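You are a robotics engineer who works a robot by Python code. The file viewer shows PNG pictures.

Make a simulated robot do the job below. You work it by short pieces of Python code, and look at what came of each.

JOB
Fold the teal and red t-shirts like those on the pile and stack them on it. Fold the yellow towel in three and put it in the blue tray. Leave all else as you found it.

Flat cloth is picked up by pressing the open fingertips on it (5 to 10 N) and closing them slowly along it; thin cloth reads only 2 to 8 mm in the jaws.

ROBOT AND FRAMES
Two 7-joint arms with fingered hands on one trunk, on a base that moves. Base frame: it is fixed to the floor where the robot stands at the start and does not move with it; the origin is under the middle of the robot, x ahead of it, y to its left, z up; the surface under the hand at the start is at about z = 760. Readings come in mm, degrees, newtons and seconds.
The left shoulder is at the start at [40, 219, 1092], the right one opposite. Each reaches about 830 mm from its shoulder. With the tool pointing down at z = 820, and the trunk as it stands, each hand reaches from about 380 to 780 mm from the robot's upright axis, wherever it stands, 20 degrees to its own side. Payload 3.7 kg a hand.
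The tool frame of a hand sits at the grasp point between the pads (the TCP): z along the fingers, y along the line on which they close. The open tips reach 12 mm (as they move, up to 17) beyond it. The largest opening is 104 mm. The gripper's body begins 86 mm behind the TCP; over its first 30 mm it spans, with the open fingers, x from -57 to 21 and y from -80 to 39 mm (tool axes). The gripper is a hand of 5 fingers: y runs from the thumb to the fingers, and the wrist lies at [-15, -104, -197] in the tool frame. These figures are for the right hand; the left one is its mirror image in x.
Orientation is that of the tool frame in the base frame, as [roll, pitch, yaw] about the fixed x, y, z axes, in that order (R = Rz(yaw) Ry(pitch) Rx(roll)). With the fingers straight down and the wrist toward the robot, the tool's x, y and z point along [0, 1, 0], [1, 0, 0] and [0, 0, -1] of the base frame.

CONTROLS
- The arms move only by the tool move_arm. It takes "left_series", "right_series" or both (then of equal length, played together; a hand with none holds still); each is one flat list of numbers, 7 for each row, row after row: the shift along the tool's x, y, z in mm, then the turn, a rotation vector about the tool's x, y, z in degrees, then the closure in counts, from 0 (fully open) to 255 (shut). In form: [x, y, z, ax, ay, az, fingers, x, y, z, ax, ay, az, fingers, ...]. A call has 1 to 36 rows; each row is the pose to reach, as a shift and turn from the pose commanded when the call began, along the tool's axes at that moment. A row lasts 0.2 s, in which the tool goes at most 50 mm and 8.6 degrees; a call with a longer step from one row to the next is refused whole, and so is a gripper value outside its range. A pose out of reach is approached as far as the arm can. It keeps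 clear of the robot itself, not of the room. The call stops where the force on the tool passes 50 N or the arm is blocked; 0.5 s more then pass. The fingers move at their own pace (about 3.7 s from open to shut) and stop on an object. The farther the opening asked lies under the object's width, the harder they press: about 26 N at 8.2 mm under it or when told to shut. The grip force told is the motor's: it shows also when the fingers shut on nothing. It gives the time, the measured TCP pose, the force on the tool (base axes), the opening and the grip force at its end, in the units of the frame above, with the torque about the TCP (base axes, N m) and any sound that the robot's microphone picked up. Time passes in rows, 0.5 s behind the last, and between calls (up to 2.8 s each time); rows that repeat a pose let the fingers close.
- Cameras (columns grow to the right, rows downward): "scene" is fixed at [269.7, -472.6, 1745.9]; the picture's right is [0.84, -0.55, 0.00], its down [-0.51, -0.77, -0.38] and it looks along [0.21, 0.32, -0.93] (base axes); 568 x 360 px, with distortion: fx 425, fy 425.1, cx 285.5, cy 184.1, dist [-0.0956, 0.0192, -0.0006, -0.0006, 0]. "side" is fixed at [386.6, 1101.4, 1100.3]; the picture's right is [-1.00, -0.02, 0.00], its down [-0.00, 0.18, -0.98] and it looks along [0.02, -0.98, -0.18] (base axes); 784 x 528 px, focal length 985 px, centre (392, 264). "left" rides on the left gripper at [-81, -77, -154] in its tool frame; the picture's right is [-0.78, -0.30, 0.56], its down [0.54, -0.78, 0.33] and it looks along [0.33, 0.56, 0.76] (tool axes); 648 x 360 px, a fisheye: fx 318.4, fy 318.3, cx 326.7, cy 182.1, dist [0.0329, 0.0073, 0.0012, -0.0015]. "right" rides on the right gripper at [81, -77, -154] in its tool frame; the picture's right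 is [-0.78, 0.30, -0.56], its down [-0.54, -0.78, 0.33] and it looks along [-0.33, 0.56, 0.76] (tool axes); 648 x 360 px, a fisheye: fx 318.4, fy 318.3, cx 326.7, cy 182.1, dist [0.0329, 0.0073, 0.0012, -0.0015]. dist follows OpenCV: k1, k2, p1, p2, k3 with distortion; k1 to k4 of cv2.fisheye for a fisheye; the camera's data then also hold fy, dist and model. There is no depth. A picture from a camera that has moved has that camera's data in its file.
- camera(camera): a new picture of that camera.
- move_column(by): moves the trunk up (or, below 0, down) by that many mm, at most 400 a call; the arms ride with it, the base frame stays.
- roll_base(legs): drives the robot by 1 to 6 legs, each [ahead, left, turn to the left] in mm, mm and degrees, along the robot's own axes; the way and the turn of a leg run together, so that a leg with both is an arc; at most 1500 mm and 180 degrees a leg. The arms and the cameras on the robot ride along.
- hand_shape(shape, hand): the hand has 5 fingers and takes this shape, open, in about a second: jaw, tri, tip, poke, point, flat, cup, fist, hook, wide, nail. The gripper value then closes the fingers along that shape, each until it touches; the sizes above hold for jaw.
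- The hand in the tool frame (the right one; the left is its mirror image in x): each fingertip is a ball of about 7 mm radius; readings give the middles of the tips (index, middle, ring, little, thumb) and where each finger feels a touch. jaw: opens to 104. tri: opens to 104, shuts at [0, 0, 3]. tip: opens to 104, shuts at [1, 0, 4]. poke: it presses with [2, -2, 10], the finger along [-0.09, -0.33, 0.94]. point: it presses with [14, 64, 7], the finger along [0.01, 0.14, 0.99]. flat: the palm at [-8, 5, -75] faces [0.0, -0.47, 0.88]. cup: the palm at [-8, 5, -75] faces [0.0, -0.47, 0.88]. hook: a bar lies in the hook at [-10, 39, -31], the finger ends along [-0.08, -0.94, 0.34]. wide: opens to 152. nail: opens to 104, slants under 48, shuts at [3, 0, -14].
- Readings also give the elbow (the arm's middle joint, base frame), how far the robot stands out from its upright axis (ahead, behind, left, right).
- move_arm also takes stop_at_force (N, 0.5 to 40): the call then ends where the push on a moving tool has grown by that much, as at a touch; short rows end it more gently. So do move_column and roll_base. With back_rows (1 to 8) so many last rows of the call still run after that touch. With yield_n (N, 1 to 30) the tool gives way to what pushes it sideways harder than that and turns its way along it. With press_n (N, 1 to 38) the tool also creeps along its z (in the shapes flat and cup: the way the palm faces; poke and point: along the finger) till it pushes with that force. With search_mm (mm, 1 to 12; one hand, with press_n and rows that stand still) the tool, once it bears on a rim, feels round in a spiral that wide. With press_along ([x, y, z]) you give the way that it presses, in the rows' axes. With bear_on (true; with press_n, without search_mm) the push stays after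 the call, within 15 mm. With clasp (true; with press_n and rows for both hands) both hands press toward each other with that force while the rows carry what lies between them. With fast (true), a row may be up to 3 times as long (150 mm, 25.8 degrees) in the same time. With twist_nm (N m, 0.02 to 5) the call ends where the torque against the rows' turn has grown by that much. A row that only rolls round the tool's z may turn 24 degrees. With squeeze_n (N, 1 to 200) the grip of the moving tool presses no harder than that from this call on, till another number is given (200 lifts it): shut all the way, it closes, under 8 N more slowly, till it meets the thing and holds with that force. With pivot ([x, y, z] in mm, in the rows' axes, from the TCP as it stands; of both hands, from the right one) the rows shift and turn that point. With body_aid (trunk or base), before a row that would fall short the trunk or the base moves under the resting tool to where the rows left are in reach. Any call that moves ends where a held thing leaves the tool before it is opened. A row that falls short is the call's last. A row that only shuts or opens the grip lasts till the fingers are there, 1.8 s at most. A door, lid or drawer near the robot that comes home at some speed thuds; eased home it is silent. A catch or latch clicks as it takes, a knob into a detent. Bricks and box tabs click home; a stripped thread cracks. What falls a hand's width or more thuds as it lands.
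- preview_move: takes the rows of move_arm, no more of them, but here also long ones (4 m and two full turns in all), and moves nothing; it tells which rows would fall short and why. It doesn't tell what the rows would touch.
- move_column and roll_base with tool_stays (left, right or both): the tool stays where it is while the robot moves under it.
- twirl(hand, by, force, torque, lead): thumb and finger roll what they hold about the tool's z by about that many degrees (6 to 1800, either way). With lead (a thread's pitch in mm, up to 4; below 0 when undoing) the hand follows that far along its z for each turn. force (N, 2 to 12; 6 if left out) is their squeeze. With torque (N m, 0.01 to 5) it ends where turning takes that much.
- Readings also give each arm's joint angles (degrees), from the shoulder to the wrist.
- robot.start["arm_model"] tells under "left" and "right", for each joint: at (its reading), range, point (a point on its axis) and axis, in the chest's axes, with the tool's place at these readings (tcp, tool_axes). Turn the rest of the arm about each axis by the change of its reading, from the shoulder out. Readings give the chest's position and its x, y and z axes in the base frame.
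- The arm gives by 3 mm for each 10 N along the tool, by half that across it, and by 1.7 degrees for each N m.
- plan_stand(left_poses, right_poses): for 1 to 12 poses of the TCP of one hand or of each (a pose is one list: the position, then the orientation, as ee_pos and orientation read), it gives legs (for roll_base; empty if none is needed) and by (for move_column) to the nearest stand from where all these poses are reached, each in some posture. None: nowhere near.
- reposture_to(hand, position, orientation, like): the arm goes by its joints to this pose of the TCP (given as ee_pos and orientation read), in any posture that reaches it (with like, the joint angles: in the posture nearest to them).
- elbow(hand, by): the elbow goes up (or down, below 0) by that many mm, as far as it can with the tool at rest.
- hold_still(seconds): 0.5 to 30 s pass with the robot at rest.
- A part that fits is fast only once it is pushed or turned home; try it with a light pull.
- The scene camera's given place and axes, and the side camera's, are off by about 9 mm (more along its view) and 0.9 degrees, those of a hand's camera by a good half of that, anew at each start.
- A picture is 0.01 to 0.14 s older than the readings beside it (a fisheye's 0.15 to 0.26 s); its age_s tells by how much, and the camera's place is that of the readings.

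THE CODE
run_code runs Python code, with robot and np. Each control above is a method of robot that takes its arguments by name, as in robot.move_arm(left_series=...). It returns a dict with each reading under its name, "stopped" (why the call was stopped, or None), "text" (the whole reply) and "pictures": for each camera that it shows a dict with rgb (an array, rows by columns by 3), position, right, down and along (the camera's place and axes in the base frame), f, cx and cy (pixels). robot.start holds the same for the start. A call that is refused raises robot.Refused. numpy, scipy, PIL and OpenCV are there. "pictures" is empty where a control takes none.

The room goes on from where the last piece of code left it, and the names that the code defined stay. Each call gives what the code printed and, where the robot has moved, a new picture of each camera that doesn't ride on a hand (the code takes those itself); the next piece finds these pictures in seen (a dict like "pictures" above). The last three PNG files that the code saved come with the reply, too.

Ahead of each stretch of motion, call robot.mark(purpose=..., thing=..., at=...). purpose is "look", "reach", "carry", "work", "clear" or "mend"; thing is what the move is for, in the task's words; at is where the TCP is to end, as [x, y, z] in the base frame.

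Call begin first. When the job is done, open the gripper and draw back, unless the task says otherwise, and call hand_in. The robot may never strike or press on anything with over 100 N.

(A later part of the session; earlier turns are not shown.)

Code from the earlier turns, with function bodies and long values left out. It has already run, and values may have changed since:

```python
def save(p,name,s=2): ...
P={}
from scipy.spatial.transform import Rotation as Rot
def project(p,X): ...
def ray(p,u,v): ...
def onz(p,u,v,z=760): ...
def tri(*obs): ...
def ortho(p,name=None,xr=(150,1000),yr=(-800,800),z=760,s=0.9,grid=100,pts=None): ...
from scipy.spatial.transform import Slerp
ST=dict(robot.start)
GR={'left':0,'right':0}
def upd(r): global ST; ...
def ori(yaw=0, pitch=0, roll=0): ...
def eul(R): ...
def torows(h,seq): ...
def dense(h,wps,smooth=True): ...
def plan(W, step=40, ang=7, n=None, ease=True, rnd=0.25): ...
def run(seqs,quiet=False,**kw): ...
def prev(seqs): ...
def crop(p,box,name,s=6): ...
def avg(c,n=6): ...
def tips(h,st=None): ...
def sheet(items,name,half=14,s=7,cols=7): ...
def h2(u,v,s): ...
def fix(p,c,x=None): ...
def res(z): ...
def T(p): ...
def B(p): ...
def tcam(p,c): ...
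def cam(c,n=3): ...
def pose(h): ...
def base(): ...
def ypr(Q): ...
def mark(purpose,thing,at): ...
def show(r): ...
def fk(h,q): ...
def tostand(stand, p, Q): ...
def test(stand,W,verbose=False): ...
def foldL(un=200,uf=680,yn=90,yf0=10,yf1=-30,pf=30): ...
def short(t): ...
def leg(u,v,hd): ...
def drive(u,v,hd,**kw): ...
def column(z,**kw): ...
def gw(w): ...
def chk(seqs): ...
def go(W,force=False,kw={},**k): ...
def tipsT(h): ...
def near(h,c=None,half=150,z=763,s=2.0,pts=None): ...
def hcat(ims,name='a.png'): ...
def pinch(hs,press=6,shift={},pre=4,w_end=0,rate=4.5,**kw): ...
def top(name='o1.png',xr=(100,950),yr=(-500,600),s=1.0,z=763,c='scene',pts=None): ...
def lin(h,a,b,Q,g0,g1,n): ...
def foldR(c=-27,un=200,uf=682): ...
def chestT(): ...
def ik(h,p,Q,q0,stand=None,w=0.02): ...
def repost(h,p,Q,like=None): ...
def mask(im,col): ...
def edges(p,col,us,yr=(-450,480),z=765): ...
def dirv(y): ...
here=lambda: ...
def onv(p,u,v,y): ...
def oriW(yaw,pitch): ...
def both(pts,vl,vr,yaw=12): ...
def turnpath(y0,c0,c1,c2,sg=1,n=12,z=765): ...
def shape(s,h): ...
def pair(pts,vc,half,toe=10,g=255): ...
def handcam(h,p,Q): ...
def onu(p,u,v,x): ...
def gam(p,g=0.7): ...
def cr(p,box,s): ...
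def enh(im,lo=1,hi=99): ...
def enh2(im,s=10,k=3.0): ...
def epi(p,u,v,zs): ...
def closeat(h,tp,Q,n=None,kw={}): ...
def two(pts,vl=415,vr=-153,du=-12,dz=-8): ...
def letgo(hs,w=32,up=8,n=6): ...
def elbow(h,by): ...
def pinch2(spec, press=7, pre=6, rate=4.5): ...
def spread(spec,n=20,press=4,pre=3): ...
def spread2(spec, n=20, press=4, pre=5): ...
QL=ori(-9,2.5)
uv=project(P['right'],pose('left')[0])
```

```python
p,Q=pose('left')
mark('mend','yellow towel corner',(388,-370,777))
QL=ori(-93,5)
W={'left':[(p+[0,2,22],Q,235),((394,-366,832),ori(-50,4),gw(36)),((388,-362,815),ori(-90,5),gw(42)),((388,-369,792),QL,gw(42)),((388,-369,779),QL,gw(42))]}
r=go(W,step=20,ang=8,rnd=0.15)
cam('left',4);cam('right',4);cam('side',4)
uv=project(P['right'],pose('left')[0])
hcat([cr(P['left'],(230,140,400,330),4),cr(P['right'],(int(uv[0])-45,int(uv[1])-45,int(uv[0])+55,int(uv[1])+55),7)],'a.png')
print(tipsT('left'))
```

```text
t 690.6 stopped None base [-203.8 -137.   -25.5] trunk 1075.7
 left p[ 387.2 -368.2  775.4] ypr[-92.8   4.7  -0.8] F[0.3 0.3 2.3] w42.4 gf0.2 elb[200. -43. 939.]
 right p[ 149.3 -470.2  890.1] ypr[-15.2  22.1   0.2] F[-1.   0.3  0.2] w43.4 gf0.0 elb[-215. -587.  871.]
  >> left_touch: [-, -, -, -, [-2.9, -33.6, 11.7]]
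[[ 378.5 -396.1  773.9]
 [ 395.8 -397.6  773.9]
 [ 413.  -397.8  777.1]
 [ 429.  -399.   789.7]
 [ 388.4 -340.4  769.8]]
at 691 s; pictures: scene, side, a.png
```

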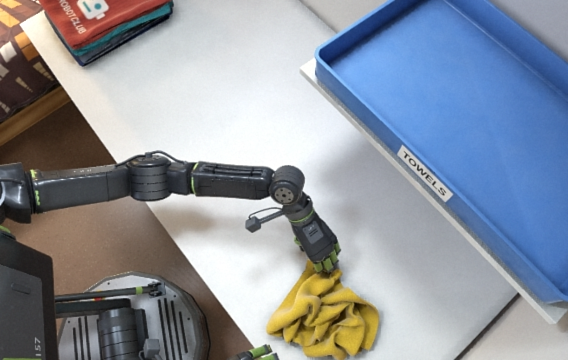

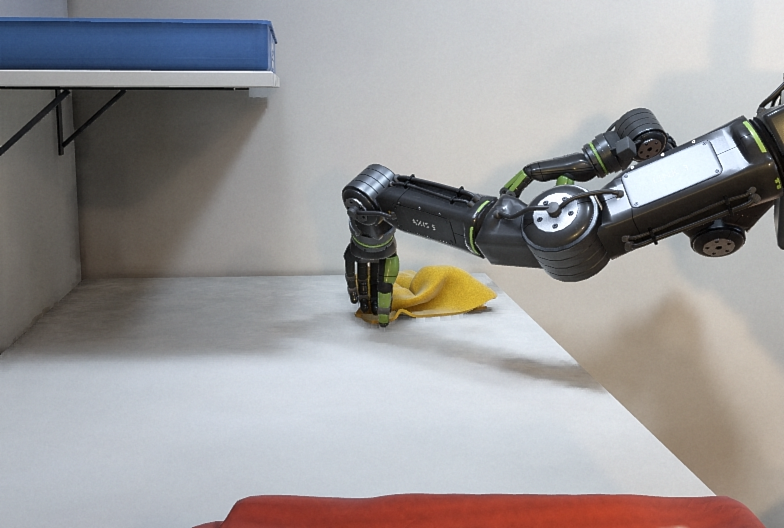

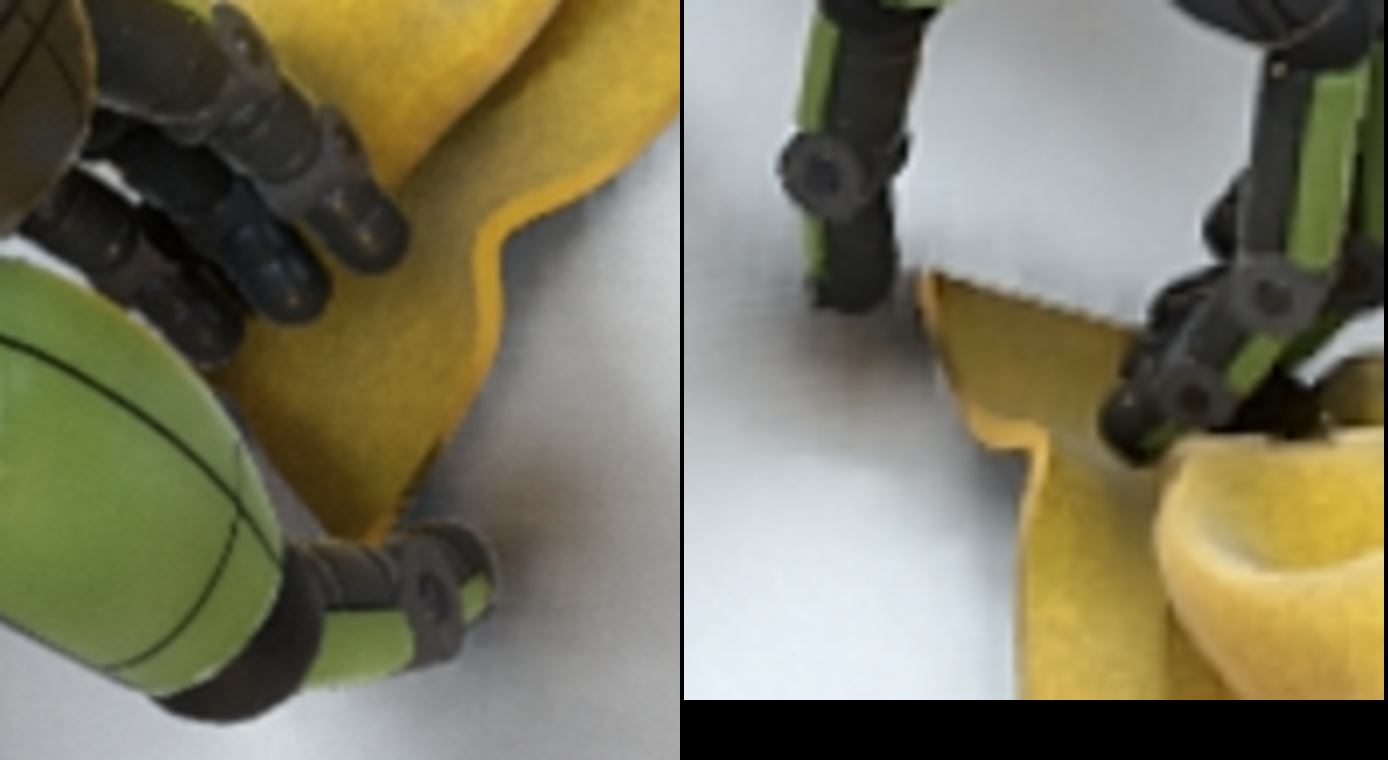

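```python
x0,y0=int(uv[0])-45,int(uv[1])-45
print(tri((P['right'],x0+(928-684)/7,y0+272/7),(P['left'],230+362/4,140+556/4)))
hcat([near('left',(390,-375),50,z=767,s=7),near('right',(390,-375),50,z=767,s=7,pts=tipsT('left'))],'o1.png')
```

```text
(array([ 401.3, -351.5,  767.5]), [0.4, 0.4])
at 691 s; pictures: o1.png
```

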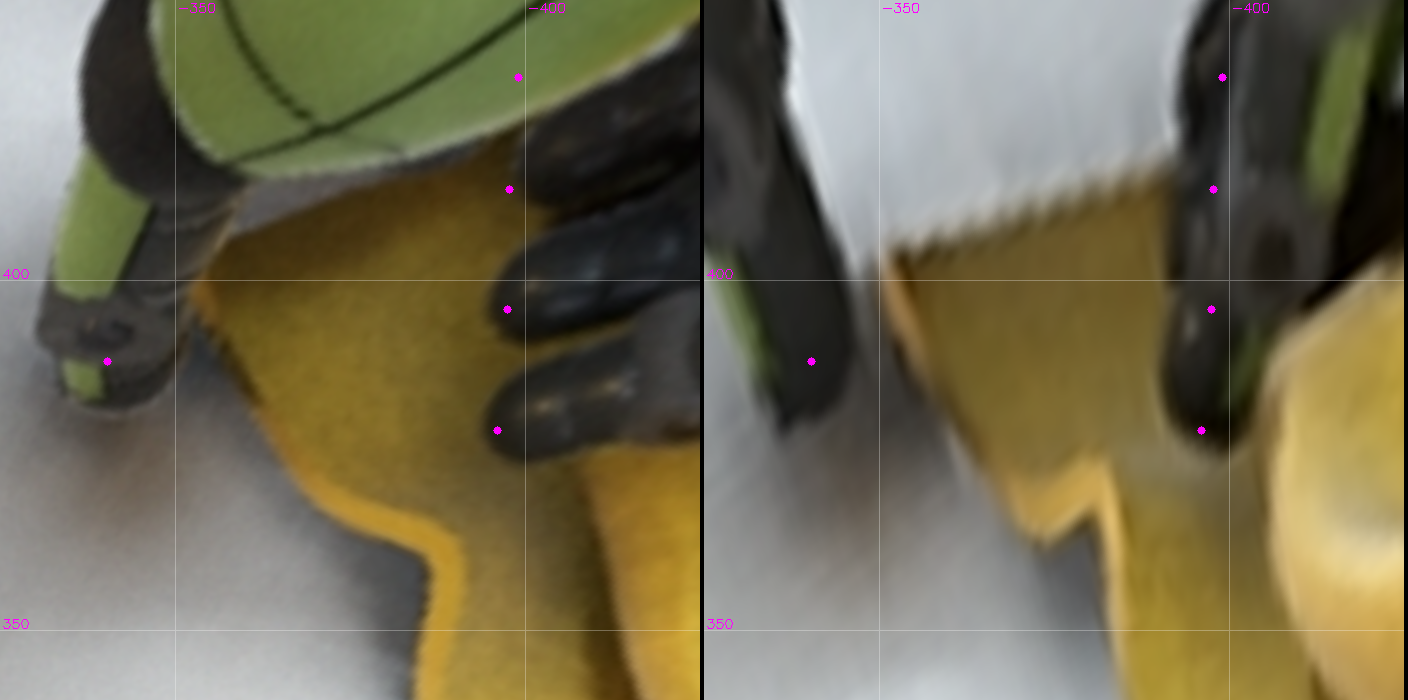

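```python
h='left'; p0,Q0=pose(h); Q1=ori(-106,3.5); p1=np.array([394.5,-368.5,776.])
sl=Slerp([0,1],Rot.concatenate([Q0,Q1])); g=GR[h]
d=dirv(-106)*19
s=[(p0+(p1-p0)*t,sl(t),g) for t in (0.33,0.67,1)]+[(p1,Q1,g)]*5
n=12
s+=[(p1+d*(i+1)/n,Q1,g+(255-g)*(i+1)/n) for i in range(n)]+[(p1+d,Q1,255)]*3
mark('mend','yellow towel corner',p1+d)
assert chk({h:s}); r=run({h:s},press_n=8)
cam('left',4);cam('right',4);cam('side',4)
uv=project(P['right'],pose('left')[0])
hcat([cr(P['left'],(230,140,400,330),4),cr(P['right'],(int(uv[0])-45,int(uv[1])-45,int(uv[0])+55,int(uv[1])+55),7)],'a.png')
print(ST['left_fingertips'])
```

```text
t 695.4 stopped None base [-203.7 -137.   -25.5] trunk 1075.8
 left p[ 389.2 -387.6  772.8] ypr[-105.9    3.6    0.5] F[1.7 0.5 8.3] w4.9 gf26.0 elb[ 193. -116. 1011.]
 right p[ 149.  -470.5  890. ] ypr[-15.2  22.1   0.2] F[-1.   0.2  0.4] w43.4 gf0.1 elb[-215. -587.  871.]
  >> left hand out of reach, approached as far as the arm can: row 20 (row 20: the arm is stretched; short by 1.0 mm and 0.0 degrees)
[[-7.0, 7.6, 2.9], [11.5, 7.5, 1.6], [27.0, 4.4, 0.0], [43.4, 7.7, -12.1], [-0.5, 1.9, -1.0]]
at 695 s; pictures: scene, side, a.png
```

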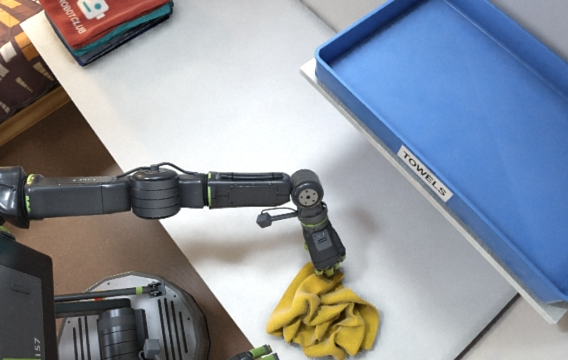

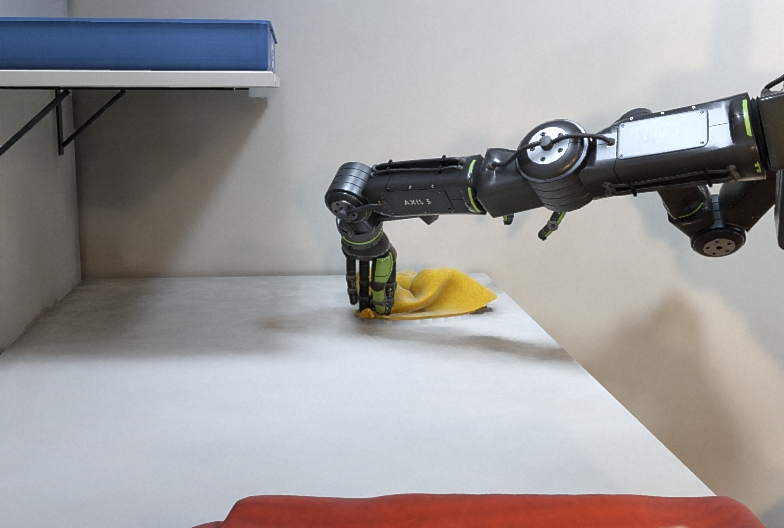

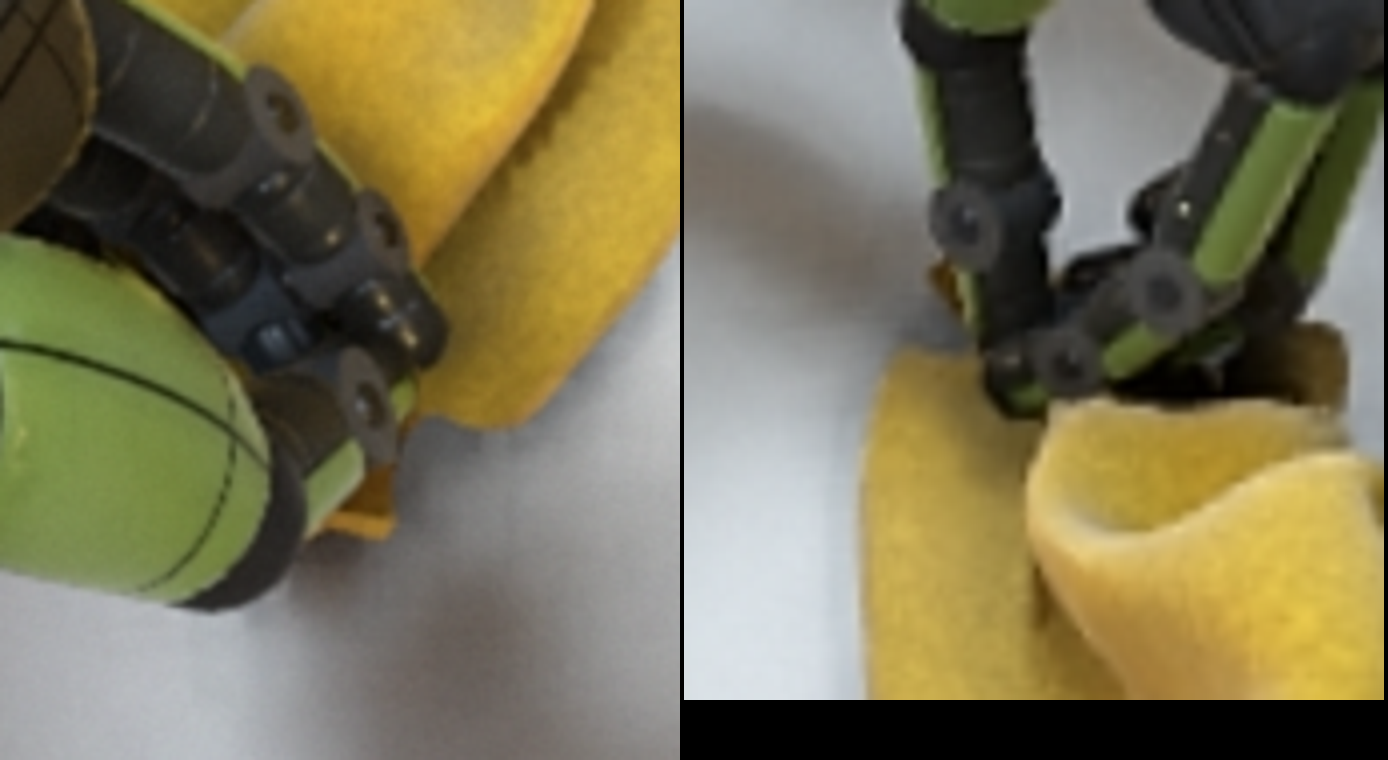

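```python
cam('left',8);cam('right',8);cam('side',8);cam('scene',8)
hcat([cr(P['left'],(290,200,380,290),7),cr(P['side'],(340,280,420,330),12)],'a.png')
hcat([near('left',(385,-385),50,z=767,s=7),near('right',(385,-385),50,z=767,s=7,pts=tipsT('left'))],'o1.png')
print(ST['text'].split('right_ee')[0])
```

```text
t: 695.4
left_ee_pos: [431.8, -339.5, 772.8]
left_orientation: [176.4, -0.5, -9.2]
left_contact_force: [1.6, 0.7, 8.3]
left_ft_torque: [-0.15, -0.03, 0.03]
left_gripper_width: 4.9
left_gripper_force: 26.0
left_shape: jaw
left_fingertips: [[-7.0, 7.6, 2.9], [11.5, 7.5, 1.6], [27.0, 4.4, 0.0], [43.4, 7.7, -12.1], [-0.5, 1.9, -1.0]]
left_joint angles: [75.1, -3.8, -37.9, 11.0, 75.5, -72.0, -78.6]
left_elbow: [205.0, -93.1, 1011.0]
left hand out of reach, approached as far as the arm can: row 20 (row 20: the arm is stretched; short by 1.0 mm and 0.0 degrees)
at 695 s; pictures: a.png, o1.png
```

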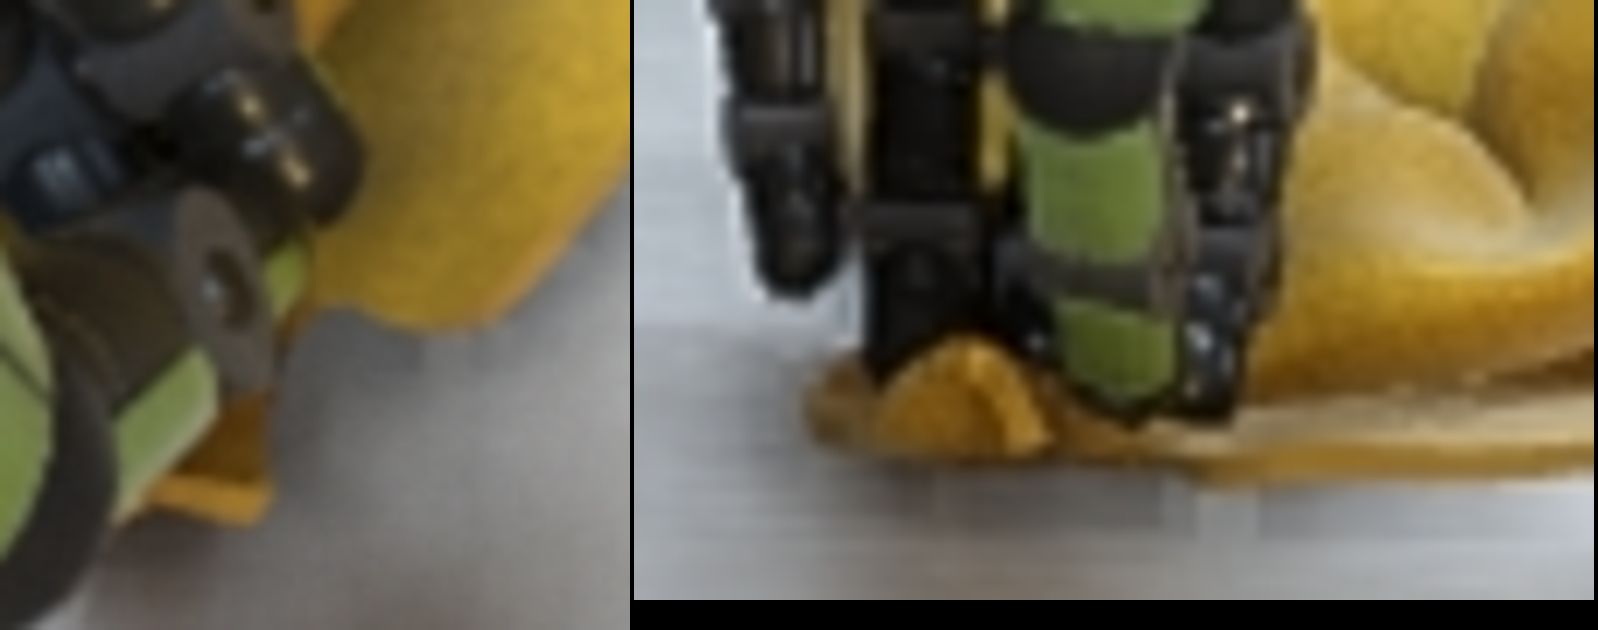

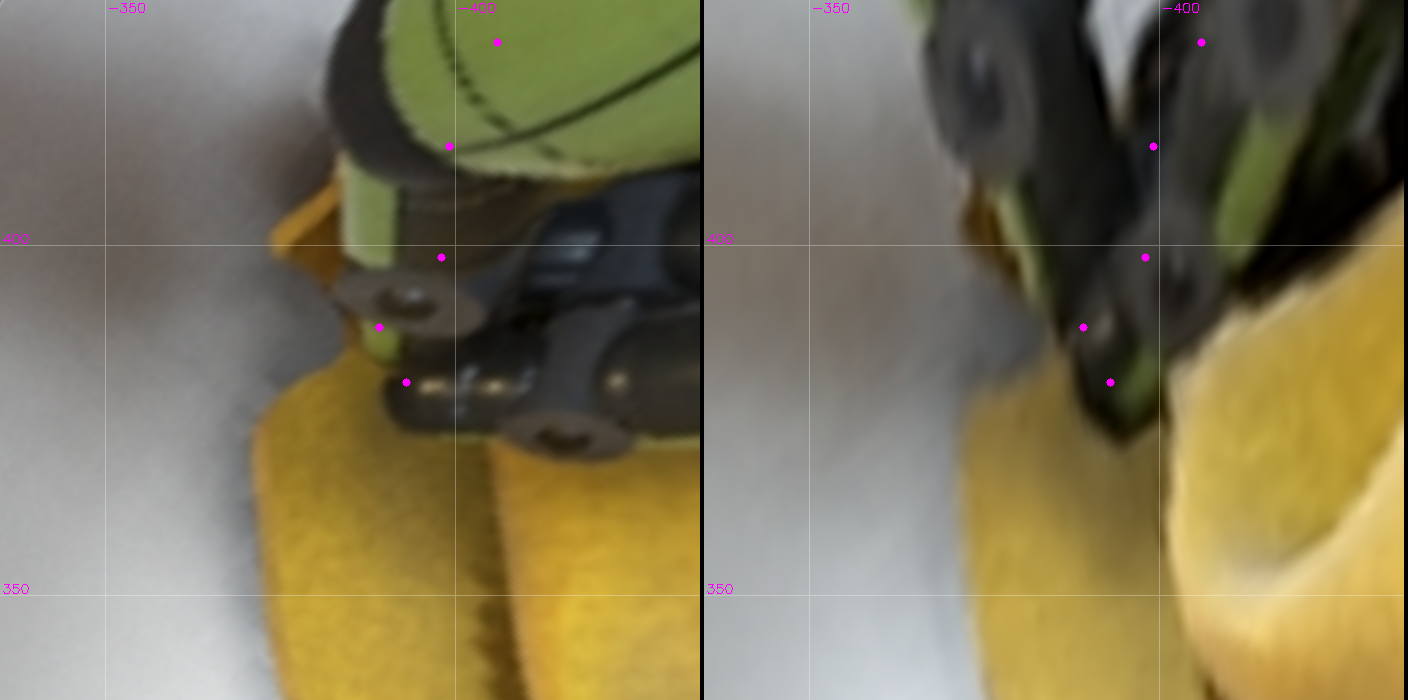

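```python
p,Q=pose('left')
mark('carry','yellow towel corner',p+[-4,10,45])
r=go({'left':[(p+[-4,10,45],ori(-100,3.5),255)]},step=10)
cam('left',4);cam('right',4);cam('side',4)
uv=project(P['right'],pose('left')[0])
hcat([cr(P['left'],(230,140,400,330),4),cr(P['side'],(330,240,450,330),8)],'a.png')
print(ST['left_fingertips'])
```

```text
t 697.2 stopped None base [-203.8 -137.   -25.5] trunk 1075.3
 left p[ 385.7 -376.8  812. ] ypr[-100.     3.2   -0.6] F[-0.1  0.  -0.7] w3.4 gf26.1 elb[209. -63. 977.]
 right p[ 149.1 -470.4  889.8] ypr[-15.2  22.1   0.2] F[-0.9  0.3  0.4] w43.4 gf0.0 elb[-216. -591.  874.]
[[-5.0, 9.1, 3.6], [10.6, 6.0, 2.8], [27.1, 3.4, 0.4], [43.3, 5.7, -12.0], [0.5, 3.4, -2.3]]
at 697 s; pictures: scene, side, a.png
```

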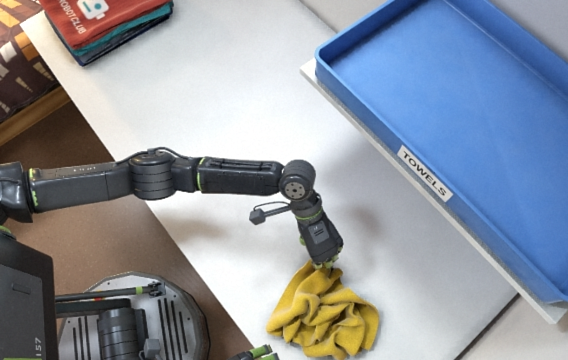

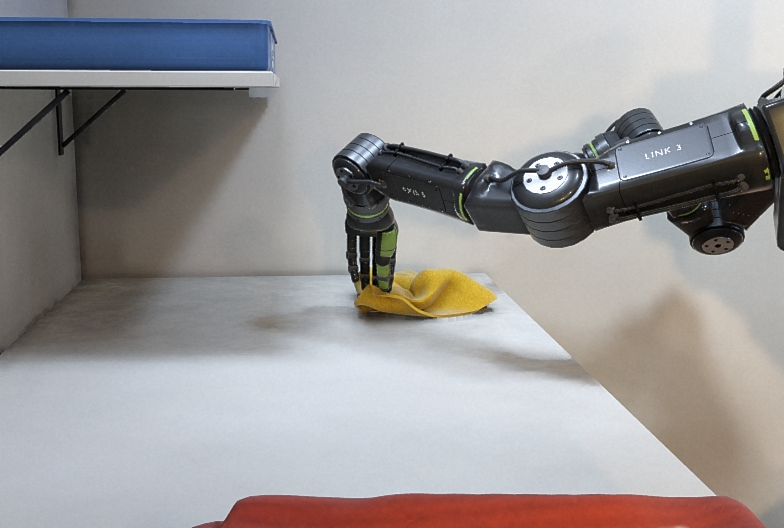

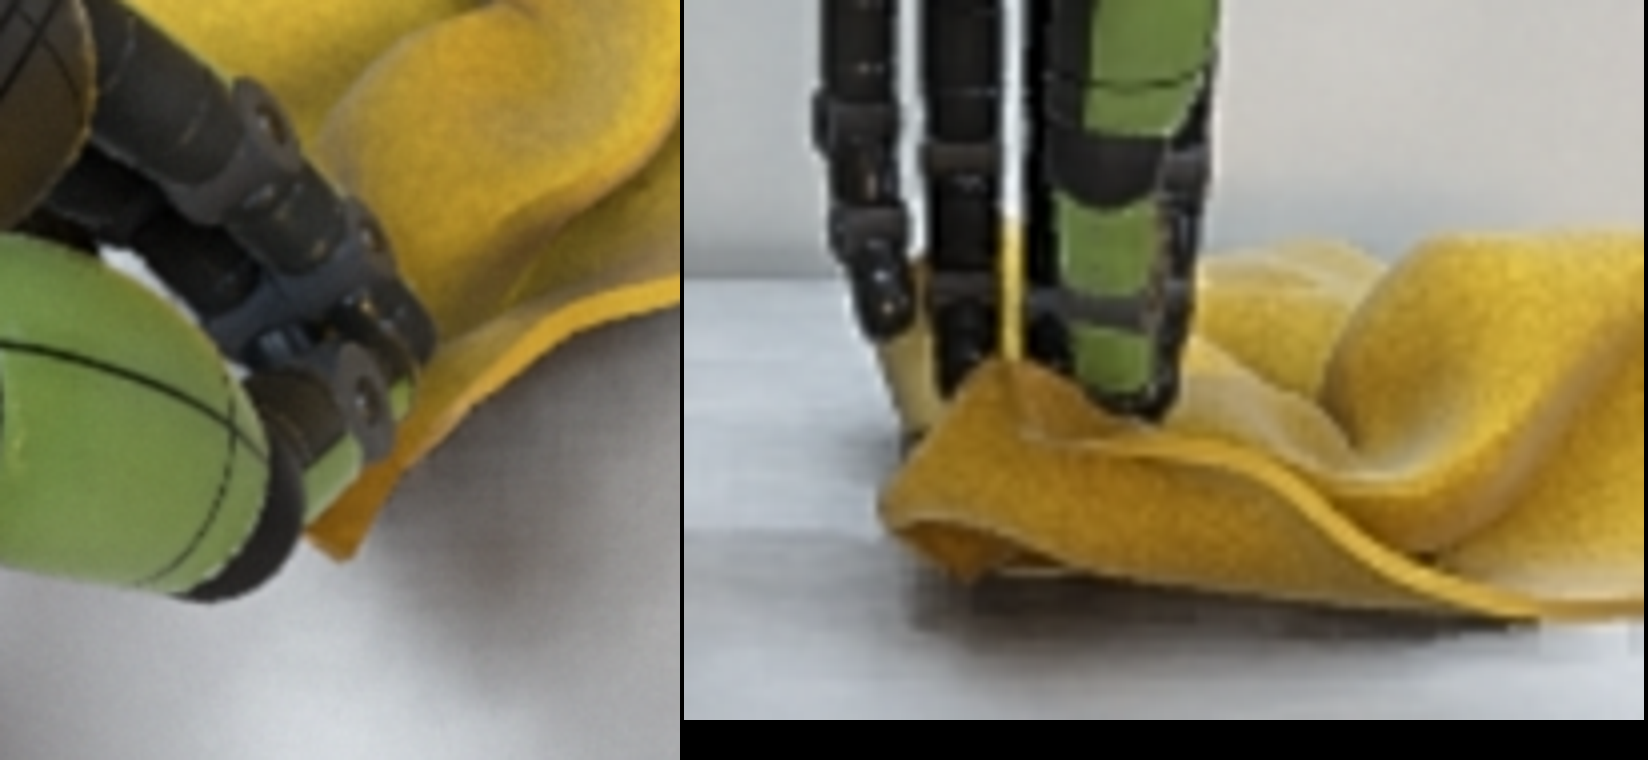

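```python
mark('carry','yellow towel corner',(415,-310,925))
r=go({'left':[((398,-352,870),ori(-85,6),255),((415,-310,925),ori(-68,10),255)]},step=20,ang=6)
cam('left',4);cam('right',6);cam('side',4);cam('scene',6)
hcat([cr(P['right'],(100,20,400,300),3),cr(P['side'],(310,150,530,340),4)],'a.png')
hcat([near('right',(260,-460),110,z=766,s=4),ortho(P['scene'],None,xr=(150,370),yr=(-570,-350),z=766,s=4,grid=50)],'o1.png')
```

```text
t 699.7 stopped None base [-203.8 -137.   -25.5] trunk 1074.6
 left p[ 414.4 -309.8  925.2] ypr[-68.2  10.3   0.2] F[ 0.2 -0.  -0.9] w3.4 gf26.0 elb[227.  41. 968.]
 right p[ 149.4 -470.1  889.8] ypr[-15.2  22.1   0.1] F[-0.8  0.4  0.4] w43.4 gf0.1 elb[-215. -591.  874.]
at 700 s; pictures: scene, side, a.png, o1.png
```

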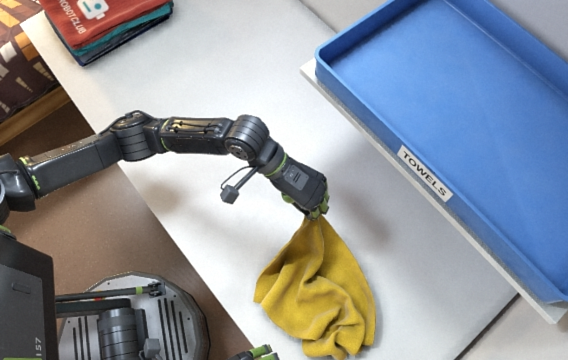

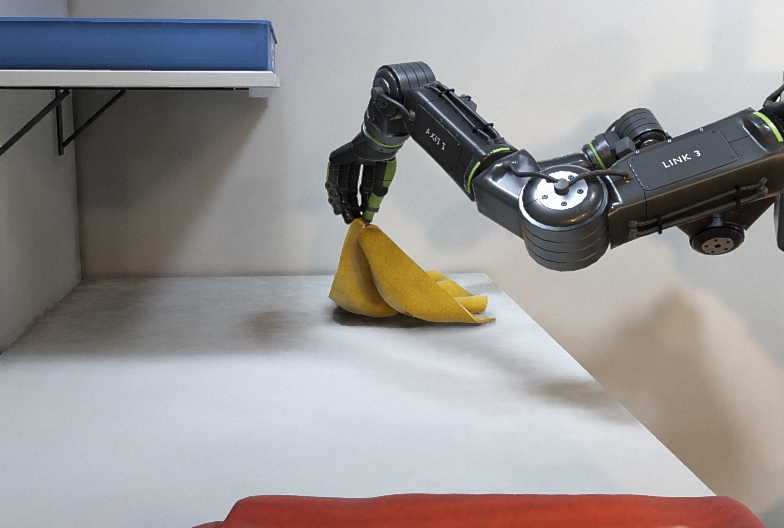

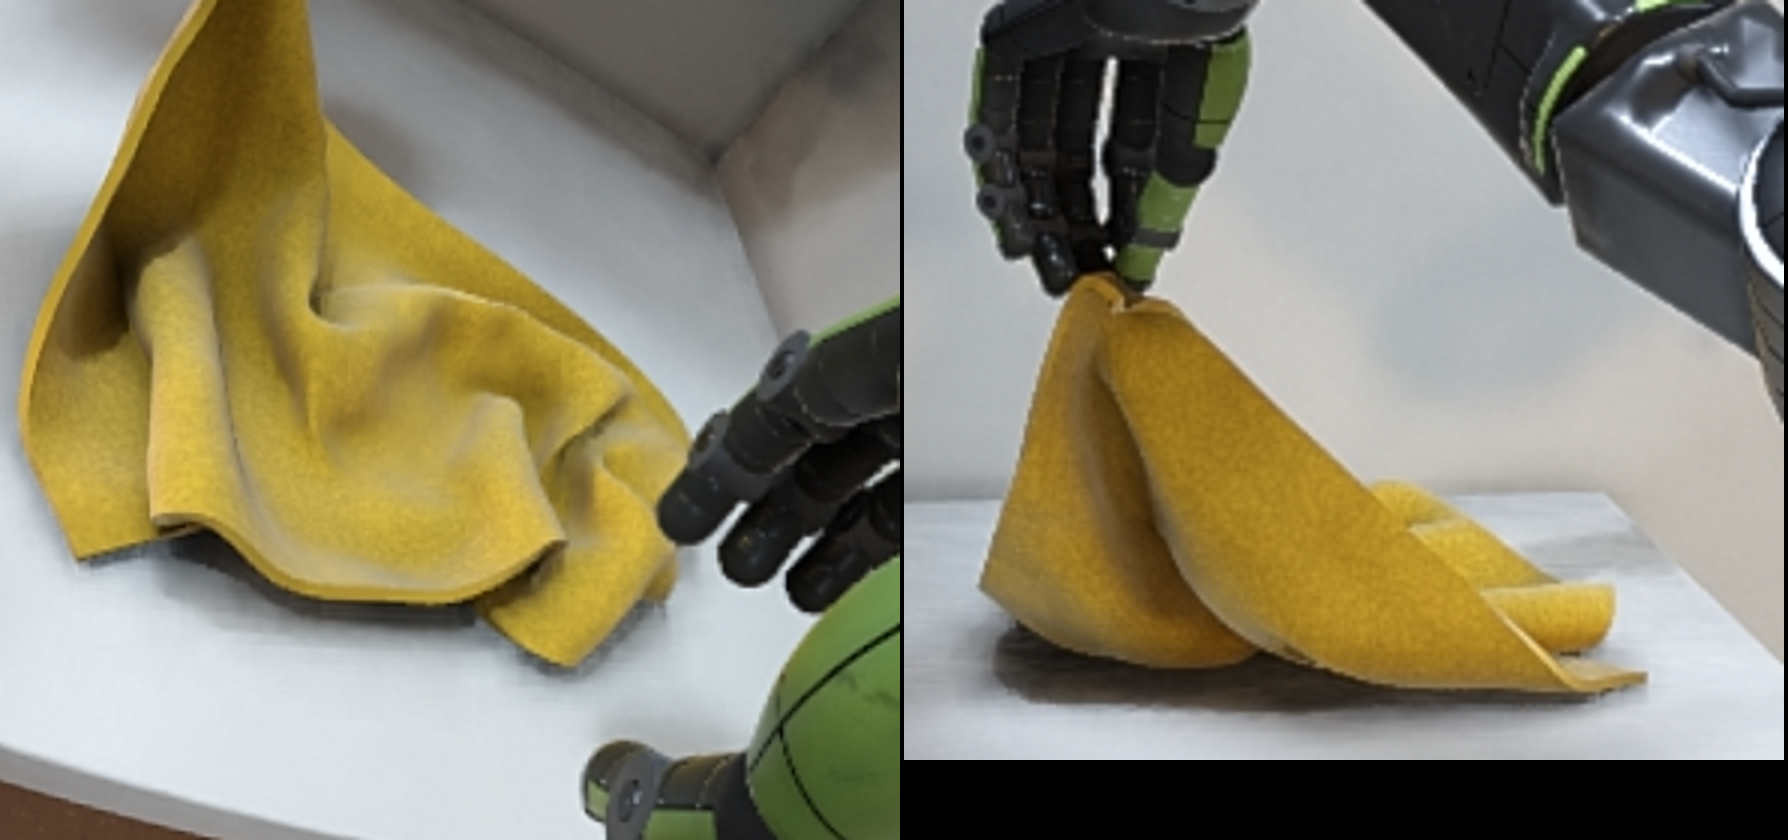

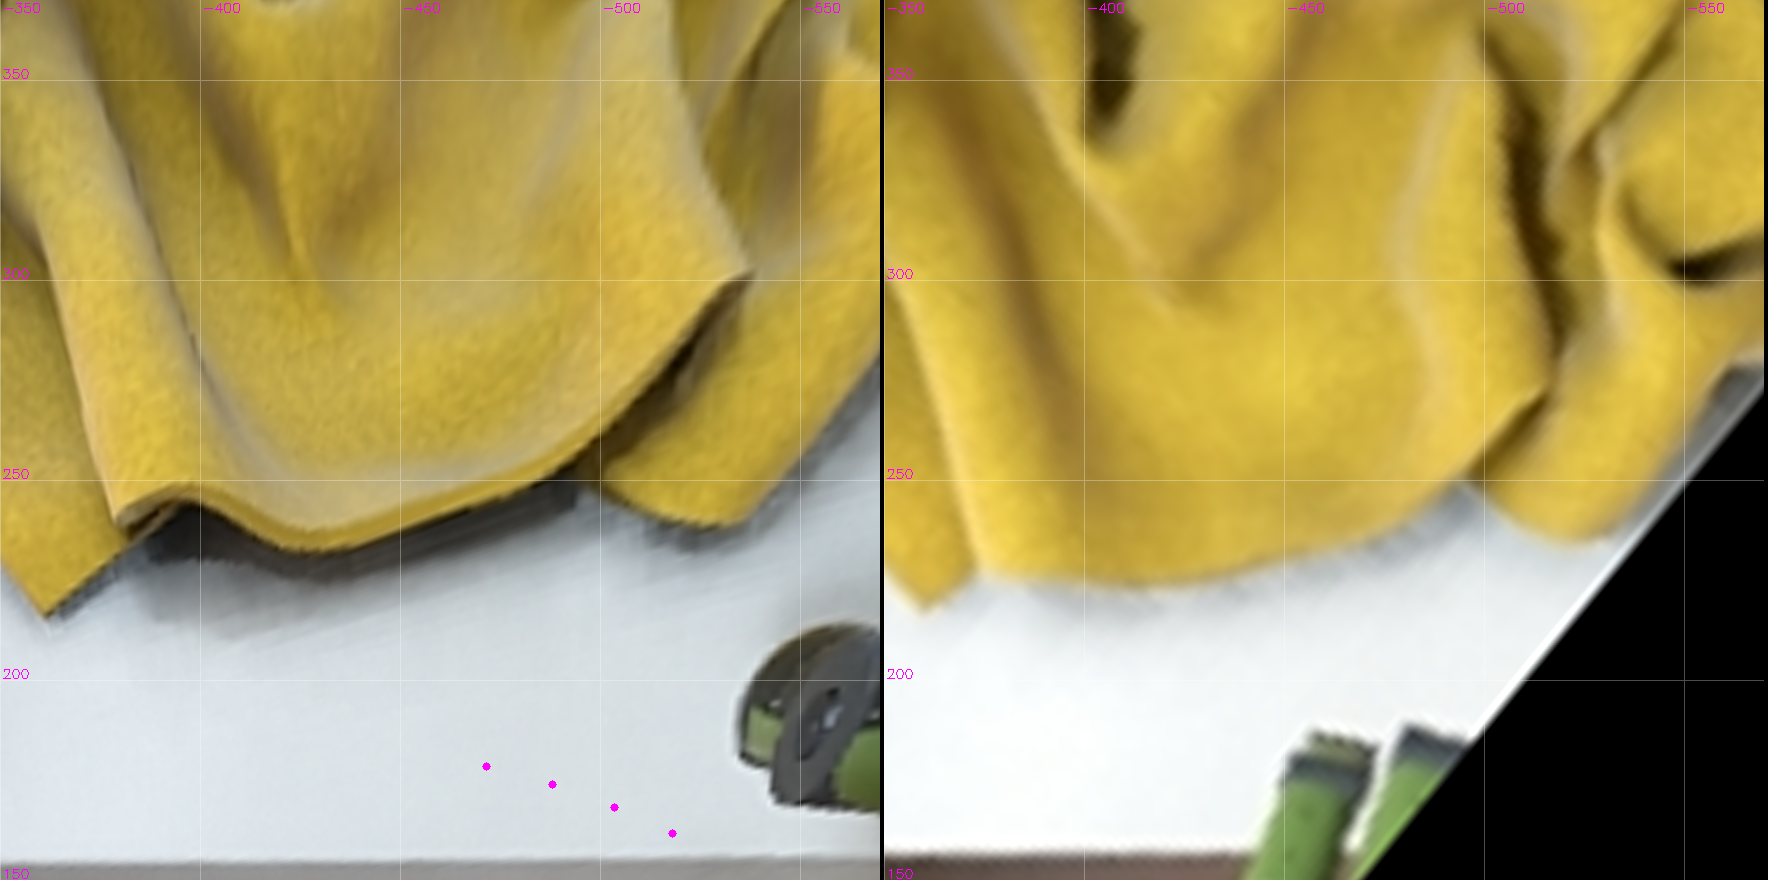

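```python
QR=ori(20,3.5,-8)
mark('reach','yellow towel second corner',(235,-356,779))
W={'right':[((200,-385,845),ori(8,10,-5),gw(36)),((234,-356,805),QR,gw(34)),((235,-356,781),QR,gw(34))]}
r=go(W,step=25,ang=7,rnd=0.15)
cam('right',5);cam('left',3)
hcat([cr(P['right'],(130,110,400,340),3.2),near('right',(240,-360),60,z=766,s=6)],'a.png')
```

```text
t 702.9 stopped None base [-203.8 -137.   -25.5] trunk 1074.7
 left p[ 414.1 -309.9  924.9] ypr[-68.2  10.3   0.2] F[ 0.  0. -1.] w3.4 gf26.4 elb[227.  41. 968.]
 right p[ 234.7 -356.1  781. ] ypr[20.1  3.5 -8.2] F[-0.5  0.4  0. ] w33.8 gf0.1 elb[-109. -539.  871.]
at 703 s; pictures: scene, side, a.png
```

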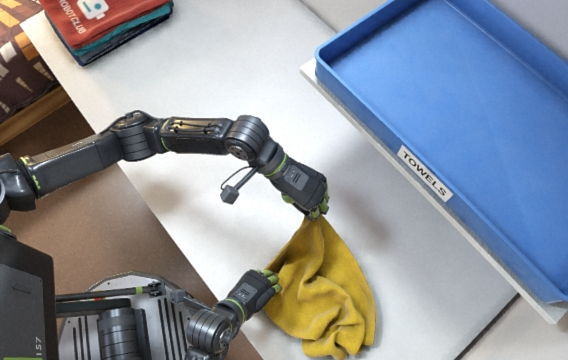

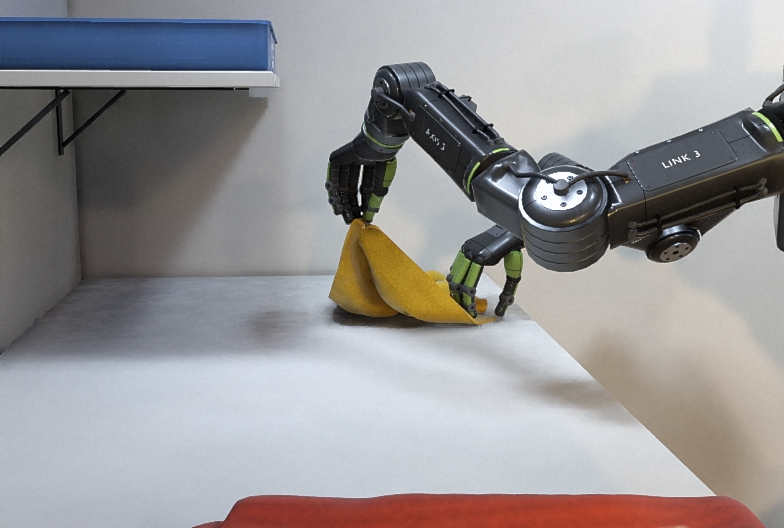

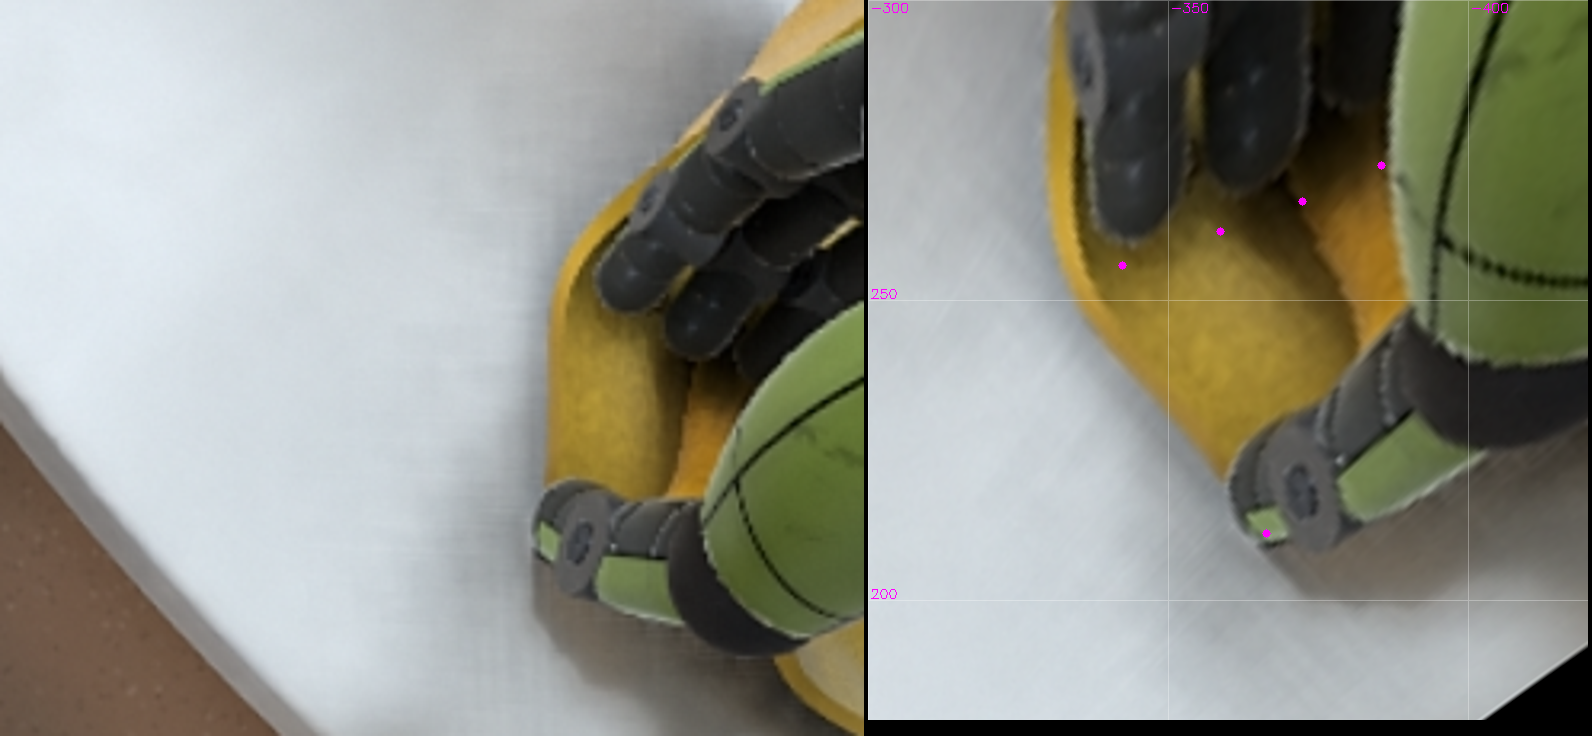

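```python
h='right'; p0,Q=pose(h); p1=p0+[4,4,-2]; g=GR[h]; n=9; d=dirv(20)*3
s=lin(h,p0,p1,Q,g,g,2)+[(p1,Q,g)]*5+[(p1+d*(i+1)/n,Q,g+(255-g)*(i+1)/n) for i in range(n)]+[(p1+d,Q,255)]*3
mark('work','yellow towel second corner',p1+d)
assert chk({h:s}); r=run({h:s},press_n=7.5)
print(ST['right_fingertips'])
cam('right',3); a=cr(P['right'],(130,110,400,340),3.2)
p,Q=pose(h)
mark('carry','yellow towel',p+[-3,0,50])
r=go({h:[(p+[-3,0,50],ori(20,6,-5),255)]},step=12)
cam('right',3); cam('side',3)
hcat([a,cr(P['right'],(130,110,400,340),3.2)],'a.png')
hcat([cr(P['side'],(310,150,560,340),4)],'b.png')
```

```text
t 708.1 stopped None base [-203.8 -137.   -25.5] trunk 1074.5
 left p[ 413.8 -309.9  925. ] ypr[-68.3  10.3   0.2] F[-0.5 -0.  -2. ] w3.4 gf25.9 elb[227.  40. 968.]
 right p[ 244.  -351.9  774.4] ypr[20.1  4.  -8.2] F[ 1.2 -0.1  7.5] w7.0 gf26.5 elb[-104. -534.  869.]
[[5.3, 10.5, 3.5], [-11.4, 11.3, 2.7], [-27.8, 5.6, 1.6], [-43.4, 7.3, -12.0], [1.7, -2.1, -0.3]]
t 709.6 stopped None base [-203.8 -137.   -25.5] trunk 1074.6
 left p[ 414.1 -309.8  925.1] ypr[-68.2  10.3   0.2] F[-0.  -0.1 -1.2] w3.4 gf25.6 elb[227.  41. 968.]
 right p[ 239.1 -352.3  819.1] ypr[19.9  5.2 -5. ] F[-0.4  0.3 -0.5] w5.7 gf11.2 elb[ -97. -541.  882.]
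at 710 s; pictures: scene, side, a.png, b.png
```

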